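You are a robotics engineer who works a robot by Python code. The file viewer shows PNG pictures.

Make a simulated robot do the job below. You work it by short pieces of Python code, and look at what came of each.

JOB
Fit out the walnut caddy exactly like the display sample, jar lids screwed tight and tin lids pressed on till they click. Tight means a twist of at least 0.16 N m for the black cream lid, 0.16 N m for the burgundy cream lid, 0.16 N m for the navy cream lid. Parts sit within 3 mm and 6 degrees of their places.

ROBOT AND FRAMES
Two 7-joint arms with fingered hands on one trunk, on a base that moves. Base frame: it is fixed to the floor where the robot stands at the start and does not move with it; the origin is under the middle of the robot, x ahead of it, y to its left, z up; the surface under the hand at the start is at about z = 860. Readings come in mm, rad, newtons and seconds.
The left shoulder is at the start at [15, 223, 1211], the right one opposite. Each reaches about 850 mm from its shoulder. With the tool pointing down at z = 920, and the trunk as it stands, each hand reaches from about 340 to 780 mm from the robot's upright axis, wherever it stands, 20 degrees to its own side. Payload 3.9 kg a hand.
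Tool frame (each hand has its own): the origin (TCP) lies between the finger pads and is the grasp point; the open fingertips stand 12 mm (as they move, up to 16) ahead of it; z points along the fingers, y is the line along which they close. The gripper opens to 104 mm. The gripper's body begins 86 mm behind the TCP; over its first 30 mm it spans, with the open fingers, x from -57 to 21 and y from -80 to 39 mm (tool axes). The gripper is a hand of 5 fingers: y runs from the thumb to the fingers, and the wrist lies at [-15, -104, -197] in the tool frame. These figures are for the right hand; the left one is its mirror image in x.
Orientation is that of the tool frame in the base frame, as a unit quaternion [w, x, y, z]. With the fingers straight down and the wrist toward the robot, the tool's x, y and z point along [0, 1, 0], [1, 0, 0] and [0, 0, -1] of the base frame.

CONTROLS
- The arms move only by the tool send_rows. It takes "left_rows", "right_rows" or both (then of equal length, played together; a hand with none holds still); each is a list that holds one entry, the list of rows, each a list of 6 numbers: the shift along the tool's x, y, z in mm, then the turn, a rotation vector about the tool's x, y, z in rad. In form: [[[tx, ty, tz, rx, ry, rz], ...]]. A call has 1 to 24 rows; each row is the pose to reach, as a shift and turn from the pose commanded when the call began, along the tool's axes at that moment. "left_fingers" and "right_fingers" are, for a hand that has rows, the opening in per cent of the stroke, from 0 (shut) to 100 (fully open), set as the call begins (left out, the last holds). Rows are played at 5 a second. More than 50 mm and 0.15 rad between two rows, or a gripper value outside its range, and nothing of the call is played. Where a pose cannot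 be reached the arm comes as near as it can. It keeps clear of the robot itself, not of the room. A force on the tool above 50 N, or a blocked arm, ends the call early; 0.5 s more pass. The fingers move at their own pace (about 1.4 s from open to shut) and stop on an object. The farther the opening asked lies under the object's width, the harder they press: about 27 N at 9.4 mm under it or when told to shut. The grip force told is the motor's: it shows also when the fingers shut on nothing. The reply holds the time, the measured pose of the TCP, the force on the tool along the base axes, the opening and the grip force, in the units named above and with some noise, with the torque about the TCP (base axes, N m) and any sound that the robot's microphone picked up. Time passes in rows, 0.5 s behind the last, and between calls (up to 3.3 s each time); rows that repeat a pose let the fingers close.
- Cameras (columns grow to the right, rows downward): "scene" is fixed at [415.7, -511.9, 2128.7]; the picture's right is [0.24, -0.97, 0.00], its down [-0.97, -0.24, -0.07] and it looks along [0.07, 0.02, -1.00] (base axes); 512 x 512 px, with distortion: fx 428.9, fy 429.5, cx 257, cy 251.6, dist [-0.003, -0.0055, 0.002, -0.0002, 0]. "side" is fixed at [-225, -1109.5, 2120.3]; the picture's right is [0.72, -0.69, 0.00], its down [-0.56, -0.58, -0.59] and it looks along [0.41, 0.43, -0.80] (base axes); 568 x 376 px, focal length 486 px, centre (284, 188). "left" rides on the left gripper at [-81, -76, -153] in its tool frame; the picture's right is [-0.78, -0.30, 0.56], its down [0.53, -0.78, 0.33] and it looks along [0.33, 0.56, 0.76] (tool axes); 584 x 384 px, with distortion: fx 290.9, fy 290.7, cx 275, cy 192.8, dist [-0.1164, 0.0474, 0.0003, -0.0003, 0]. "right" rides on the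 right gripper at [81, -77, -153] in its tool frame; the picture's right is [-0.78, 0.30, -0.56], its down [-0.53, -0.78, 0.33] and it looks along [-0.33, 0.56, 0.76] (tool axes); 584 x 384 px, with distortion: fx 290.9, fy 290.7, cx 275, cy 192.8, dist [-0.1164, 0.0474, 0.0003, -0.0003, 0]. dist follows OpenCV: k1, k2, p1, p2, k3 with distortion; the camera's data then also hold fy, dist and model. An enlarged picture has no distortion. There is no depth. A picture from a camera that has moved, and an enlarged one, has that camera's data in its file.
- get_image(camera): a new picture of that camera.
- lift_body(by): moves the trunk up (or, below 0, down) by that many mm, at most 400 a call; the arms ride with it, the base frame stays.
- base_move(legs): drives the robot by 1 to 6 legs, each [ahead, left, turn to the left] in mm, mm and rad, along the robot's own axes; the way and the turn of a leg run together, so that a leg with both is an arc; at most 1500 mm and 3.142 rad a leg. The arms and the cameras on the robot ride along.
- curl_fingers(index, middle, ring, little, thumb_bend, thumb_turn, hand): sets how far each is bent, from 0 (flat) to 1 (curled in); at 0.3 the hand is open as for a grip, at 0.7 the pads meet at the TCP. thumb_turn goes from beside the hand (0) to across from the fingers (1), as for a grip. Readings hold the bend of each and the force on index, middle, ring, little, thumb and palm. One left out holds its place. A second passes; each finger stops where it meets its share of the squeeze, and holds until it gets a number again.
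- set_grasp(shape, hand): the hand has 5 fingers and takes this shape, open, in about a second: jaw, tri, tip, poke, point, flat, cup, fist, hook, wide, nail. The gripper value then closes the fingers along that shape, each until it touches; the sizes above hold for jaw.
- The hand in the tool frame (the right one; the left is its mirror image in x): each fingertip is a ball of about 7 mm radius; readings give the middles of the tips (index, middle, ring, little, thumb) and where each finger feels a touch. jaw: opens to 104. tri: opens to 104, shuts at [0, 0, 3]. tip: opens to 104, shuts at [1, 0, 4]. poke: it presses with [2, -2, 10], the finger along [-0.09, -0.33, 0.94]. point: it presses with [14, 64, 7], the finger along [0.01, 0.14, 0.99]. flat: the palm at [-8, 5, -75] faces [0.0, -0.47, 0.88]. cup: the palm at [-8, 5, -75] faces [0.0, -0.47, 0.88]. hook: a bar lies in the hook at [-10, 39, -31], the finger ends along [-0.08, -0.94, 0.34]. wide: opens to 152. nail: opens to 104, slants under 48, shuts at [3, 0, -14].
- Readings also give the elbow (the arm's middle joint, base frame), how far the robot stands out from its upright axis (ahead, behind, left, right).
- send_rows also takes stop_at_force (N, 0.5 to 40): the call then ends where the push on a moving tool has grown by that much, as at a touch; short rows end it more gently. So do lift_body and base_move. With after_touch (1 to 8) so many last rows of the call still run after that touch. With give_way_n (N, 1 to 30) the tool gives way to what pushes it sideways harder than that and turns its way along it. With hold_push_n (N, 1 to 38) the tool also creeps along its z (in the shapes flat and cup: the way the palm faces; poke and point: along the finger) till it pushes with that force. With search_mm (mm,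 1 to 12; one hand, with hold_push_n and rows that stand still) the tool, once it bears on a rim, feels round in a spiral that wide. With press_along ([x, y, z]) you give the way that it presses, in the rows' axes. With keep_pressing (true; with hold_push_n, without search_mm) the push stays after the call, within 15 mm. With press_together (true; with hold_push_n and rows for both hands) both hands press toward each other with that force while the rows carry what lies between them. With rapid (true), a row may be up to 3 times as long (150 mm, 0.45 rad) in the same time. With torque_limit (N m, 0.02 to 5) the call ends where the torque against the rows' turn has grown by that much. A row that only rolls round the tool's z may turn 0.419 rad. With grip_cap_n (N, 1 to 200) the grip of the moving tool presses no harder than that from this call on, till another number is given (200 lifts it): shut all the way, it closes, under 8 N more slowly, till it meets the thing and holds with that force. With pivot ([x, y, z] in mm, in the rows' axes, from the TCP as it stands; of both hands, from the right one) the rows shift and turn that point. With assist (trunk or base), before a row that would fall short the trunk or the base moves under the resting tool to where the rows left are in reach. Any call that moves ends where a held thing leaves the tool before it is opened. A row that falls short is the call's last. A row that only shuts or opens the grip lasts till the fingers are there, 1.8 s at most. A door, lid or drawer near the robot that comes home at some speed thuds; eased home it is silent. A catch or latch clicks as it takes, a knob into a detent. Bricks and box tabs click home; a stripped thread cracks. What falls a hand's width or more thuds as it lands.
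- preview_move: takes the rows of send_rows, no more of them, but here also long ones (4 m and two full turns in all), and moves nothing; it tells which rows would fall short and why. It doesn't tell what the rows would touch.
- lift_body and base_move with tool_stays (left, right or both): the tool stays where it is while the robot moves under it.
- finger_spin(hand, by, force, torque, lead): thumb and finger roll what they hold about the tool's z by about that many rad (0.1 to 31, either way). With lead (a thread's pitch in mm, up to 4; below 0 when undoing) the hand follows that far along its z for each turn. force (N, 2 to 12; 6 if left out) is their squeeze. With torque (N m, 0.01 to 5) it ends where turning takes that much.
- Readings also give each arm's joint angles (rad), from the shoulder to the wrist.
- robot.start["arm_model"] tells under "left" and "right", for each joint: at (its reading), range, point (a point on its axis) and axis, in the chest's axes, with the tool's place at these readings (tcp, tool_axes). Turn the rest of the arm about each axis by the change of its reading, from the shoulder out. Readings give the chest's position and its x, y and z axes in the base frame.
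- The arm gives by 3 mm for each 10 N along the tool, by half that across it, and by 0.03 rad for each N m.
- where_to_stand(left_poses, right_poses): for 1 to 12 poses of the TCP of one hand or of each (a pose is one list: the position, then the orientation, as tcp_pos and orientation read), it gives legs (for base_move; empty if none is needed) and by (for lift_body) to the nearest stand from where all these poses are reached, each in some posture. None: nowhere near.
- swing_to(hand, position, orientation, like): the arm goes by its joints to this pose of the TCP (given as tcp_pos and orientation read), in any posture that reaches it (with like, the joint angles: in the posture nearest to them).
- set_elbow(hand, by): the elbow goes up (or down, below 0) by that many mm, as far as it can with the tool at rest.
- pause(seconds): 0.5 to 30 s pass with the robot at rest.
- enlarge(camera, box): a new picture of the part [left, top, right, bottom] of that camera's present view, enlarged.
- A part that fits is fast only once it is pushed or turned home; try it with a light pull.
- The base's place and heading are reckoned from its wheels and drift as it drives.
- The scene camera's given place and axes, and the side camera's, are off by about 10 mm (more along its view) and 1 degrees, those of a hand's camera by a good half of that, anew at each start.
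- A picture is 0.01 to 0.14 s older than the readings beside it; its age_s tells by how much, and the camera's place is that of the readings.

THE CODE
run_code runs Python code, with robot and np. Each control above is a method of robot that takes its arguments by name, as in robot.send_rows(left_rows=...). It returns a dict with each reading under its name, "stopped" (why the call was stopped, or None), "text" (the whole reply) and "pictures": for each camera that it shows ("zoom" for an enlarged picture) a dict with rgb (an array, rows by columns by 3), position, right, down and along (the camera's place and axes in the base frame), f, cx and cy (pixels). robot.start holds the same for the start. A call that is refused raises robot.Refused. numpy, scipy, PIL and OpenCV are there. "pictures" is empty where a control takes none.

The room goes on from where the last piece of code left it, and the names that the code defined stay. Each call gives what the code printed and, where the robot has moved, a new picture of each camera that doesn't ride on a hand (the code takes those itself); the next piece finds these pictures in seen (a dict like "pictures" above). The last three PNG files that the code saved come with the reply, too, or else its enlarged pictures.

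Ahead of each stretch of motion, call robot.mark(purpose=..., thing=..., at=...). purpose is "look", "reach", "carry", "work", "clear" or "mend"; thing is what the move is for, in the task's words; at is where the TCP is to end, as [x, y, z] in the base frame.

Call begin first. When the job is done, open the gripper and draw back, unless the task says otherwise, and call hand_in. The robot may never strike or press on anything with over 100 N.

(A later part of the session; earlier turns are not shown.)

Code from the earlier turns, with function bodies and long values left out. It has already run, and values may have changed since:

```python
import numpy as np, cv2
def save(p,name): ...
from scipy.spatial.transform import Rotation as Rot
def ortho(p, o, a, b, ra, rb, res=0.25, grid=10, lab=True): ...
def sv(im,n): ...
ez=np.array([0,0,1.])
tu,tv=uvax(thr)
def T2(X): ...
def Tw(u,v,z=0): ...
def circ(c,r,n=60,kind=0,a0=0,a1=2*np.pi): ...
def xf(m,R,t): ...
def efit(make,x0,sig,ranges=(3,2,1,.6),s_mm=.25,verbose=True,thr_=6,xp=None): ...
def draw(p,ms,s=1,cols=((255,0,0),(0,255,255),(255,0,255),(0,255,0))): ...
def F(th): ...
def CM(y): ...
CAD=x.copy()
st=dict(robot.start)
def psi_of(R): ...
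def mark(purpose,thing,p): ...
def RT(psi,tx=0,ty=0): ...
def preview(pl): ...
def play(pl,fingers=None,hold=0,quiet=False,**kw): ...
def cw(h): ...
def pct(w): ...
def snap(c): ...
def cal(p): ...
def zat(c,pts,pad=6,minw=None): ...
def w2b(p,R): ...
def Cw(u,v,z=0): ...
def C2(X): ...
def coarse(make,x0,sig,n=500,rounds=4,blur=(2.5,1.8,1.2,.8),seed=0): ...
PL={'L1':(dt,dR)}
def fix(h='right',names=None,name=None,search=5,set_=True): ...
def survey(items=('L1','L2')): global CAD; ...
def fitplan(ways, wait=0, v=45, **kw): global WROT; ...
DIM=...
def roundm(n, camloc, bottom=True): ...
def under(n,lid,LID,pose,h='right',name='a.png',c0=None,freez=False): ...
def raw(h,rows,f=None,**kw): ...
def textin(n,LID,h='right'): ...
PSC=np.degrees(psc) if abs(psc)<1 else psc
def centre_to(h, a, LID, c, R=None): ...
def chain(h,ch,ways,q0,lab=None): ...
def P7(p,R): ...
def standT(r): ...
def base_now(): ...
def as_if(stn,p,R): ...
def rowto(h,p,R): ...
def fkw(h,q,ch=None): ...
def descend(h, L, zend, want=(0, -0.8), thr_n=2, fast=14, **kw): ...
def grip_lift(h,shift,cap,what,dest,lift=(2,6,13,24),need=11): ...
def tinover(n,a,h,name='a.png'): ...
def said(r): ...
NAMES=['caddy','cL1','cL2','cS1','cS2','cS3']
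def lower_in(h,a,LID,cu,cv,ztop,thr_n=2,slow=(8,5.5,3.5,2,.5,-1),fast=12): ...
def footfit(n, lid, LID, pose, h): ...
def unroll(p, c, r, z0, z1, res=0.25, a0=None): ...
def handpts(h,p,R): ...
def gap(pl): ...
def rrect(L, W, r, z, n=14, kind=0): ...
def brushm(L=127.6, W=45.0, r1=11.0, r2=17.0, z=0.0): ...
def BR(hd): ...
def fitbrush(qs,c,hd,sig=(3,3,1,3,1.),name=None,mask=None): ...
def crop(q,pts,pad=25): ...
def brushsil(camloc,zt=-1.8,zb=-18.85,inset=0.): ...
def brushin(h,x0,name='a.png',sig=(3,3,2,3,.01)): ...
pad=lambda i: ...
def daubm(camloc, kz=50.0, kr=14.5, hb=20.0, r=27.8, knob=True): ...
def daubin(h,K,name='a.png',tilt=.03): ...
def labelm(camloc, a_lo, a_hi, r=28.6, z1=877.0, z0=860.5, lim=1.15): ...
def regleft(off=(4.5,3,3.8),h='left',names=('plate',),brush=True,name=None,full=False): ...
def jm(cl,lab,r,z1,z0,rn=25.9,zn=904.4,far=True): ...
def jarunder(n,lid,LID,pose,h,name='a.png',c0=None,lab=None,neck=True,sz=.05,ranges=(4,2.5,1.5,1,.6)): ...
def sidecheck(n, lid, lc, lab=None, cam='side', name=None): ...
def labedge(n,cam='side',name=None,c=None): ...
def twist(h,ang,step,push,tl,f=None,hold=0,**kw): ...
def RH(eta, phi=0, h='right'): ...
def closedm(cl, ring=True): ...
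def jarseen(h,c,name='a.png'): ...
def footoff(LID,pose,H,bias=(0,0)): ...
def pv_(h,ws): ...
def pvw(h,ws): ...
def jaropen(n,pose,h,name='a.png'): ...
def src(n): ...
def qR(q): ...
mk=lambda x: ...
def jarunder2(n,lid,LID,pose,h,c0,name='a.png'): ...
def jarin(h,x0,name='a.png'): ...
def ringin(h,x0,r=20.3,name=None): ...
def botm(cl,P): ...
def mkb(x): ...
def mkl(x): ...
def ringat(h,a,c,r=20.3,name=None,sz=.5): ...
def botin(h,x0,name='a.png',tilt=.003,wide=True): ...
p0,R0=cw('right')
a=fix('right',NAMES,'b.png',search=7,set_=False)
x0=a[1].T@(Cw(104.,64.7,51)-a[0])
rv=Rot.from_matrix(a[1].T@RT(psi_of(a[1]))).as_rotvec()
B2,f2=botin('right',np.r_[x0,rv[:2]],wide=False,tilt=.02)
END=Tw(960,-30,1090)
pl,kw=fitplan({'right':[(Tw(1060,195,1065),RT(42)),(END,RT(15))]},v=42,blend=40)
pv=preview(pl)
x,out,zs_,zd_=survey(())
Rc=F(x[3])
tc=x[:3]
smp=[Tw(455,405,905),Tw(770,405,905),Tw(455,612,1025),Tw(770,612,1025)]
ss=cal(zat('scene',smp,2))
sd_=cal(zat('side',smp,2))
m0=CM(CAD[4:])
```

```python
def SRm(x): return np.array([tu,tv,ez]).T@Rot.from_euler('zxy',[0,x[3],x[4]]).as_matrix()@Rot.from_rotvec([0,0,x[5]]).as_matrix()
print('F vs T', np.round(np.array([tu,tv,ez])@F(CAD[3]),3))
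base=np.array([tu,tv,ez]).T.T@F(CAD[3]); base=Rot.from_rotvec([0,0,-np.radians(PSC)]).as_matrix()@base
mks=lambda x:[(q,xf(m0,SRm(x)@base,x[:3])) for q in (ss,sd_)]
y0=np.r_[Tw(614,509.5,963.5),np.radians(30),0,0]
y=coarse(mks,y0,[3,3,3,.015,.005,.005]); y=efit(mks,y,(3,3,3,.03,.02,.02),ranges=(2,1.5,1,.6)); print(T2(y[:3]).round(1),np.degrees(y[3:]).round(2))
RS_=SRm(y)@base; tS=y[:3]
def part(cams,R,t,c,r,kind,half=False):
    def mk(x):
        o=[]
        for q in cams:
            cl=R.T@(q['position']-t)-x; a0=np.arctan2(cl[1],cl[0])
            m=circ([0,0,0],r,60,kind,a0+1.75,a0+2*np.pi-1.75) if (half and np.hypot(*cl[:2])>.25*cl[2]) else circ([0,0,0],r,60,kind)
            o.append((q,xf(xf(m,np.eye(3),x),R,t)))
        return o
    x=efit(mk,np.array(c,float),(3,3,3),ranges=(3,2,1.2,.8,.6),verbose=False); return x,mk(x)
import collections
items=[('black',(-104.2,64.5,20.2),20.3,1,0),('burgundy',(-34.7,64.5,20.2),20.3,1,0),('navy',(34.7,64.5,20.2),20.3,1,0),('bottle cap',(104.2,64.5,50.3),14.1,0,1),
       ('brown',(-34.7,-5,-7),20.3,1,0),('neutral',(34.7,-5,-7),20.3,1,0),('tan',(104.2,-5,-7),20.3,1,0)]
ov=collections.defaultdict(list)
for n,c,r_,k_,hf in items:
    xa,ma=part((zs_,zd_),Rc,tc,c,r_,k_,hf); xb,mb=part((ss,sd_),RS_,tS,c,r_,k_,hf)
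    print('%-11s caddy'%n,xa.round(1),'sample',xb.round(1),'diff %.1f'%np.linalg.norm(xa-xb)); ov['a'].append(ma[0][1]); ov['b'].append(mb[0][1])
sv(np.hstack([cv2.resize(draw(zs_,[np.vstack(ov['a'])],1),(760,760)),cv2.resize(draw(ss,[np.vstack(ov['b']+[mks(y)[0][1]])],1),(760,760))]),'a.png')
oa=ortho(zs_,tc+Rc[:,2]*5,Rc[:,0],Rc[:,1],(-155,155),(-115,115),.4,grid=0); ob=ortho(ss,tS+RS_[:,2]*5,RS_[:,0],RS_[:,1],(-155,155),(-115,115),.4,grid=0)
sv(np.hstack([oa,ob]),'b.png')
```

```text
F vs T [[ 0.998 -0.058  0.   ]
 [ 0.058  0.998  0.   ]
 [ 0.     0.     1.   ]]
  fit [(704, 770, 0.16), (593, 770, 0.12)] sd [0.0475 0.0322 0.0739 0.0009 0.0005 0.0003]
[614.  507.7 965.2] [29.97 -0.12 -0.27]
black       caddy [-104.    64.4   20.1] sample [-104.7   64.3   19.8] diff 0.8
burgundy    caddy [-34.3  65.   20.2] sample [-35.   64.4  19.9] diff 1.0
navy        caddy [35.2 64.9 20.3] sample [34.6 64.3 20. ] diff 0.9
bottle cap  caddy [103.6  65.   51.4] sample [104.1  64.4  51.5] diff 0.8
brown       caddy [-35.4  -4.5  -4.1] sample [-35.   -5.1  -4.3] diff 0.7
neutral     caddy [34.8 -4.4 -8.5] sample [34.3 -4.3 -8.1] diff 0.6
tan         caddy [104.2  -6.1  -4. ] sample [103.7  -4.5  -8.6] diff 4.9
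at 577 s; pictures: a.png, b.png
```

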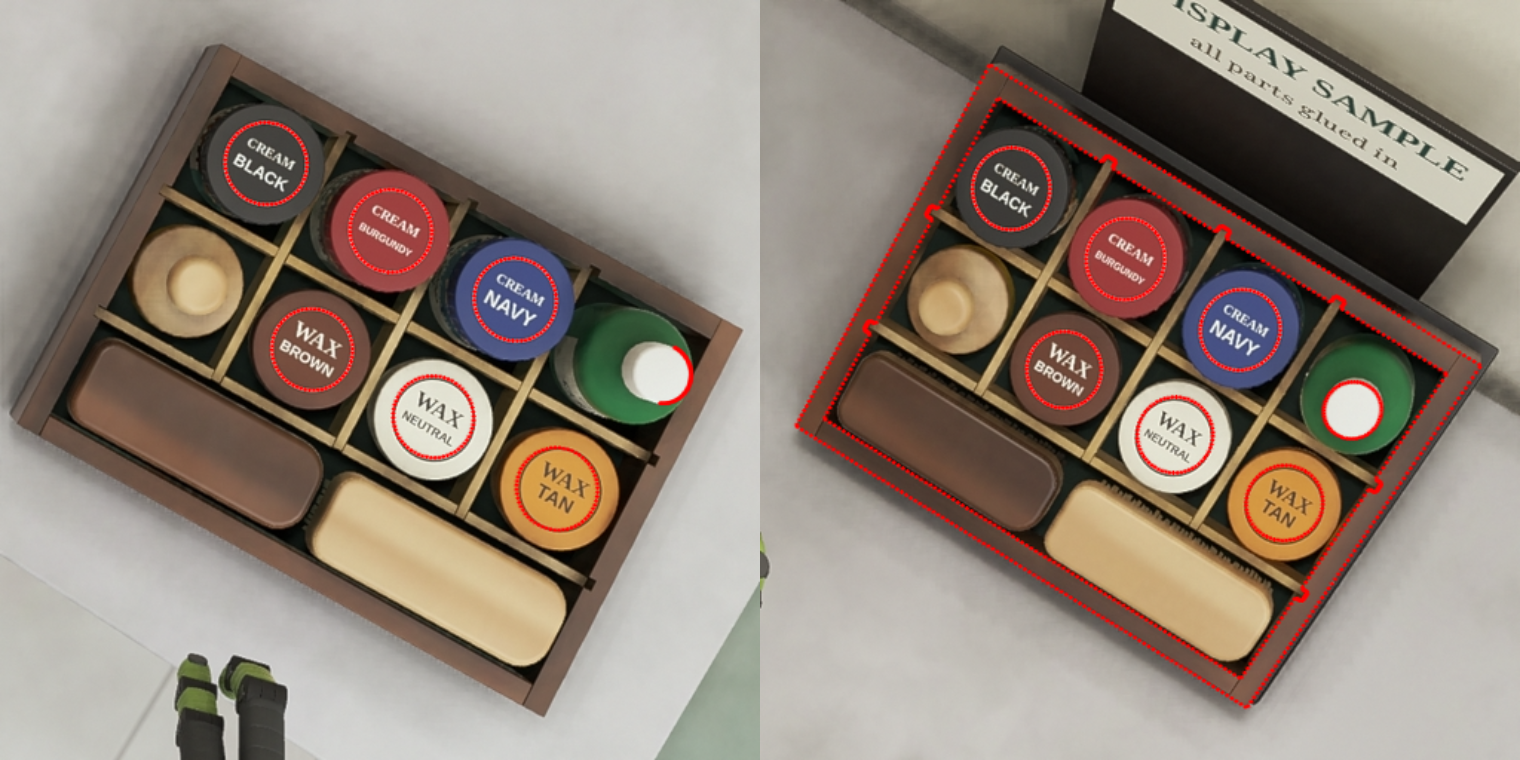

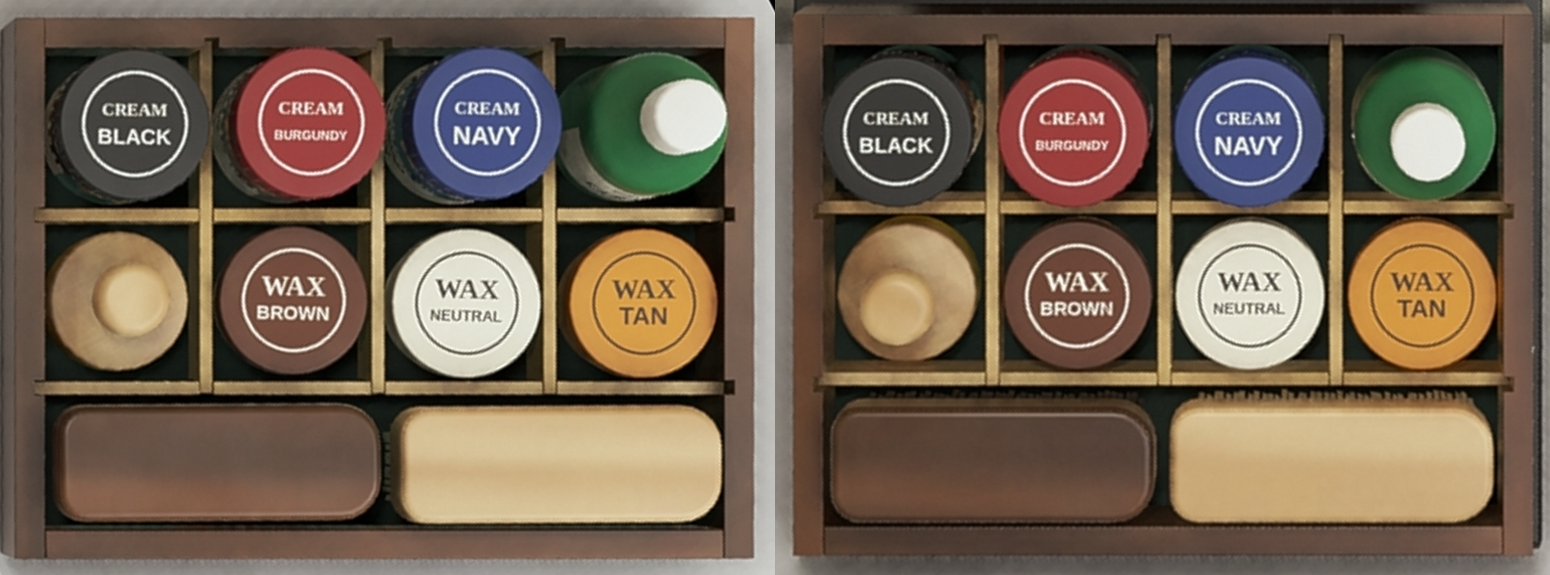

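```python
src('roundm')
for n in ('brownlid','neutrallid','whitelid','tanlid'):
    try:
        m=roundm(n,np.array([0,-300,600.])); print(n,np.unique(m[:,6]),np.unique(np.hypot(m[:,0],m[:,1]).round(1)),np.unique(m[:,2].round(1)))
    except Exception as e: print(n,'-',repr(e)[:60])
ims=[]
for n,c in (('neutral',(34.7,-5,-4.2)),('tan',(104.2,-5,-4.2))):
    for k_ in (-1,2):
        try:
            xa,ma=part((zs_,zd_),Rc,tc,c,20.3,k_); xb,mb=part((ss,sd_),RS_,tS,c,20.3,k_)
            print(n,k_,'caddy',xa.round(1),'sample',xb.round(1),'diff %.1f'%np.linalg.norm(xa-xb))
        except Exception as e: print(n,k_,repr(e)[:80])
oa=ortho(zs_,tc-Rc[:,2]*4.2,Rc[:,0],Rc[:,1],(-75,145),(-45,35),.2,grid=0); ob=ortho(ss,tS-RS_[:,2]*4.2,RS_[:,0],RS_[:,1],(-75,145),(-45,35),.2,grid=0); oc=ortho(zd_,tc-Rc[:,2]*4.2,Rc[:,0],Rc[:,1],(-75,145),(-45,35),.2,grid=0)
def rings(im):
    im=im.copy()
    for u_ in (-34.75,34.75,104.2):
        for t_ in np.linspace(0,2*np.pi,36,endpoint=False): cv2.circle(im,(int((u_+20.3*np.cos(t_)+75)/.2),int((35-(-5+20.3*np.sin(t_)))/.2)),1,(0,255,255),-1)
    return im
sv(np.vstack([rings(oa),rings(oc),rings(ob)]),'a.png')
```

```text
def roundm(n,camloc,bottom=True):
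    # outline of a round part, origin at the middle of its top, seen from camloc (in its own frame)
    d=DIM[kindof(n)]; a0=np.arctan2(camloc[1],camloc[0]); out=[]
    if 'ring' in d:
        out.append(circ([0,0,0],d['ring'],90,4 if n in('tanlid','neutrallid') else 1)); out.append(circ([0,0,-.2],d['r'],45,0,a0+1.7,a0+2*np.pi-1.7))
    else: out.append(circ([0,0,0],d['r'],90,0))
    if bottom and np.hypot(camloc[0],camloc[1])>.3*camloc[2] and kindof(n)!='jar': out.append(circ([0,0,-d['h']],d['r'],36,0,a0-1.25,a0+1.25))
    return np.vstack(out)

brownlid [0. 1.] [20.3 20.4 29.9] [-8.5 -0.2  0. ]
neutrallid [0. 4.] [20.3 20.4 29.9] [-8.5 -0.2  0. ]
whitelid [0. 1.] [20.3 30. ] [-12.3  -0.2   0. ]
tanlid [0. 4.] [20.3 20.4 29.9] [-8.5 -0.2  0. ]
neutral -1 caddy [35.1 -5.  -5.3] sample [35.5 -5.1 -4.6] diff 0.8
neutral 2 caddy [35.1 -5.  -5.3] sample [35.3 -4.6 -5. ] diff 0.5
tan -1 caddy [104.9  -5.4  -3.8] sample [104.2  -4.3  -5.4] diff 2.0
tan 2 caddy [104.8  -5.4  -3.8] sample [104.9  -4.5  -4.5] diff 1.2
at 577 s; pictures: a.png
```

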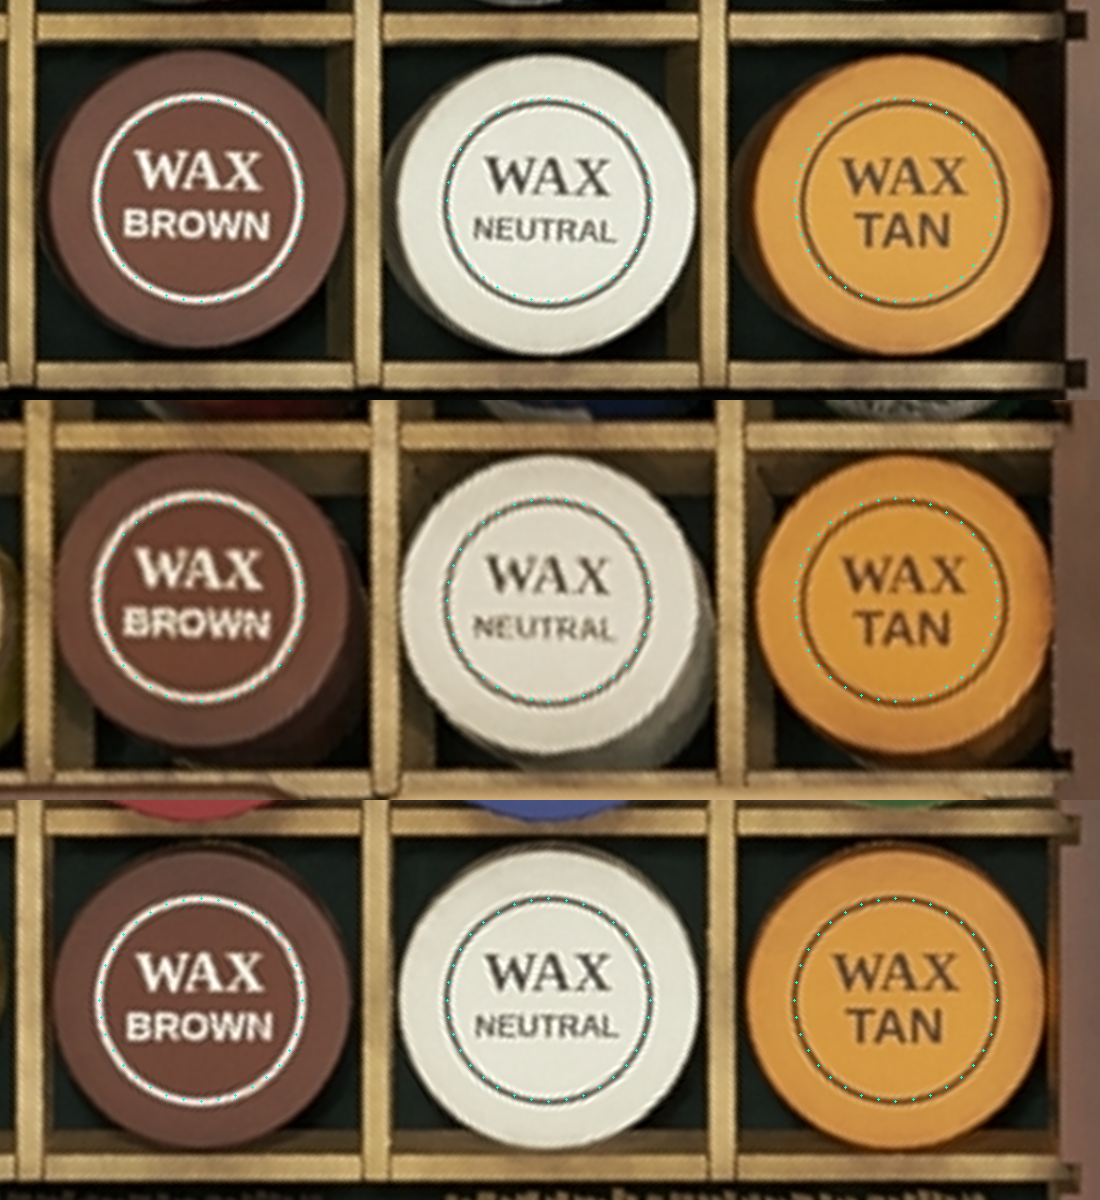

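```python
for n,c in (('neutral',(34.7,-5,-4.2)),('tan',(104.8,-5,-4.2))):
    xa,ma=part((zs_,zd_),Rc,tc,c,20.3,4); xb,mb=part((ss,sd_),RS_,tS,c,20.3,4); print(n,'caddy',xa.round(1),'sample',xb.round(1),'diff %.1f'%np.linalg.norm(xa-xb))
print(DIM)
rows_=[]
for zz,ra,rb in ((2,(-145,145),(-102,-36)),):
    rows_=[ortho(q,t_+R_[:,2]*zz,R_[:,0],R_[:,1],ra,rb,.25,grid=10) for q,t_,R_ in ((zs_,tc,Rc),(ss,tS,RS_))]
dd=[ortho(q,t_+R_[:,2]*-3,R_[:,0],R_[:,1],(-140,-67.5),(-40,30),.25,grid=10) for q,t_,R_ in ((zs_,tc,Rc),(zd_,tc,Rc),(ss,tS,RS_),(sd_,tS,RS_))]
sv(np.vstack(rows_+[np.hstack(dd)[:,:rows_[0].shape[1]]]),'a.png')
s0=robot.start['pictures']
sv(np.hstack([cv2.resize(s0['scene']['rgb'],(700,700)),cv2.resize(snap('scene')['rgb'],(700,700))]),'b.png')
print(st['left_gripper_width'],st['right_gripper_width'],st['left_finger forces'],st['right_finger forces'])
```

```text
neutral caddy [34.3 -5.7 -4.1] sample [34.5 -5.1 -4.3] diff 0.7
tan caddy [105.7  -5.8  -4. ] sample [104.1  -5.1  -4.1] diff 1.8
{'tinlid': {'r': 29.9, 'h': 8.5, 'ring': 20.35}, 'jarlid': {'r': 30.0, 'h': 12.3, 'ring': 20.3}, 'tin': {'r': 26.8, 'h': 22.3}, 'jar': {'r': 25.9, 'h': 10.0}}
76.4 97.8 [0.1, 0.0, 0.1, 0.0, 0.0, 0.0] [0.0, 0.0, 0.0, 0.0, 0.1, 0.0]
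at 579 s; pictures: a.png, b.png
```

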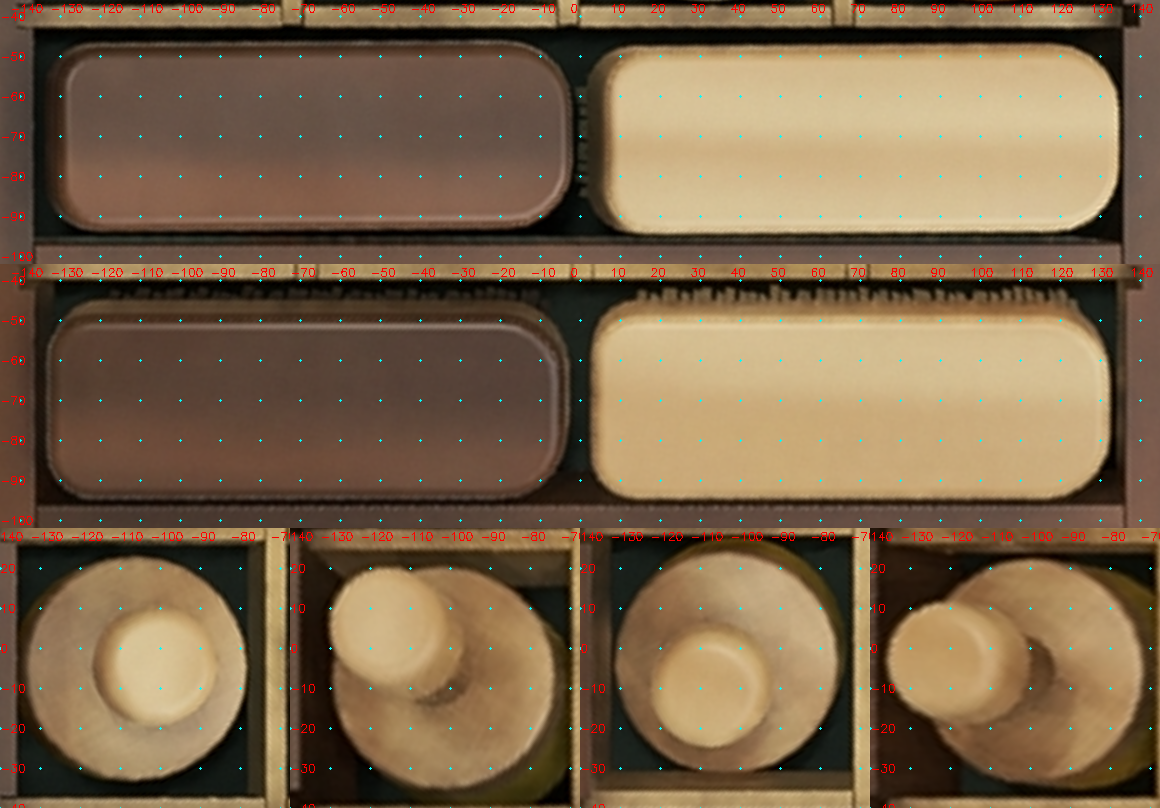

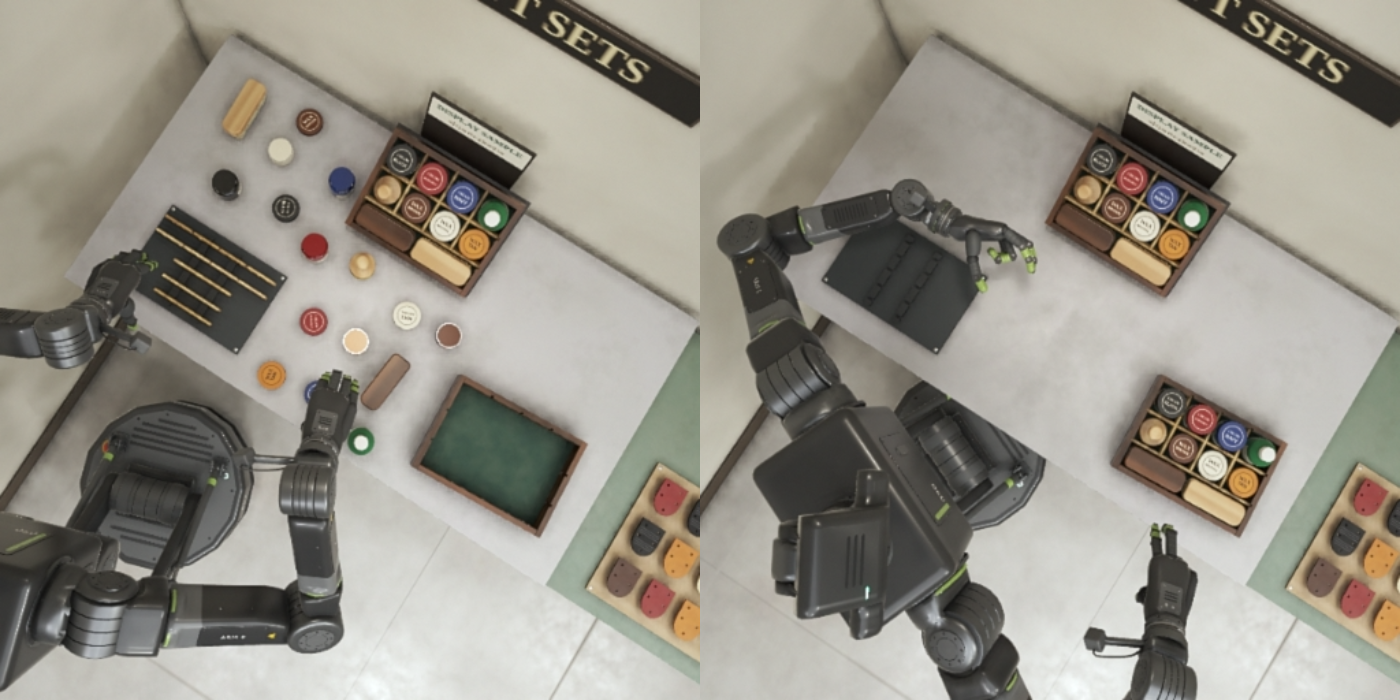

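Request:
hand_in()

```text
Handed in.
```

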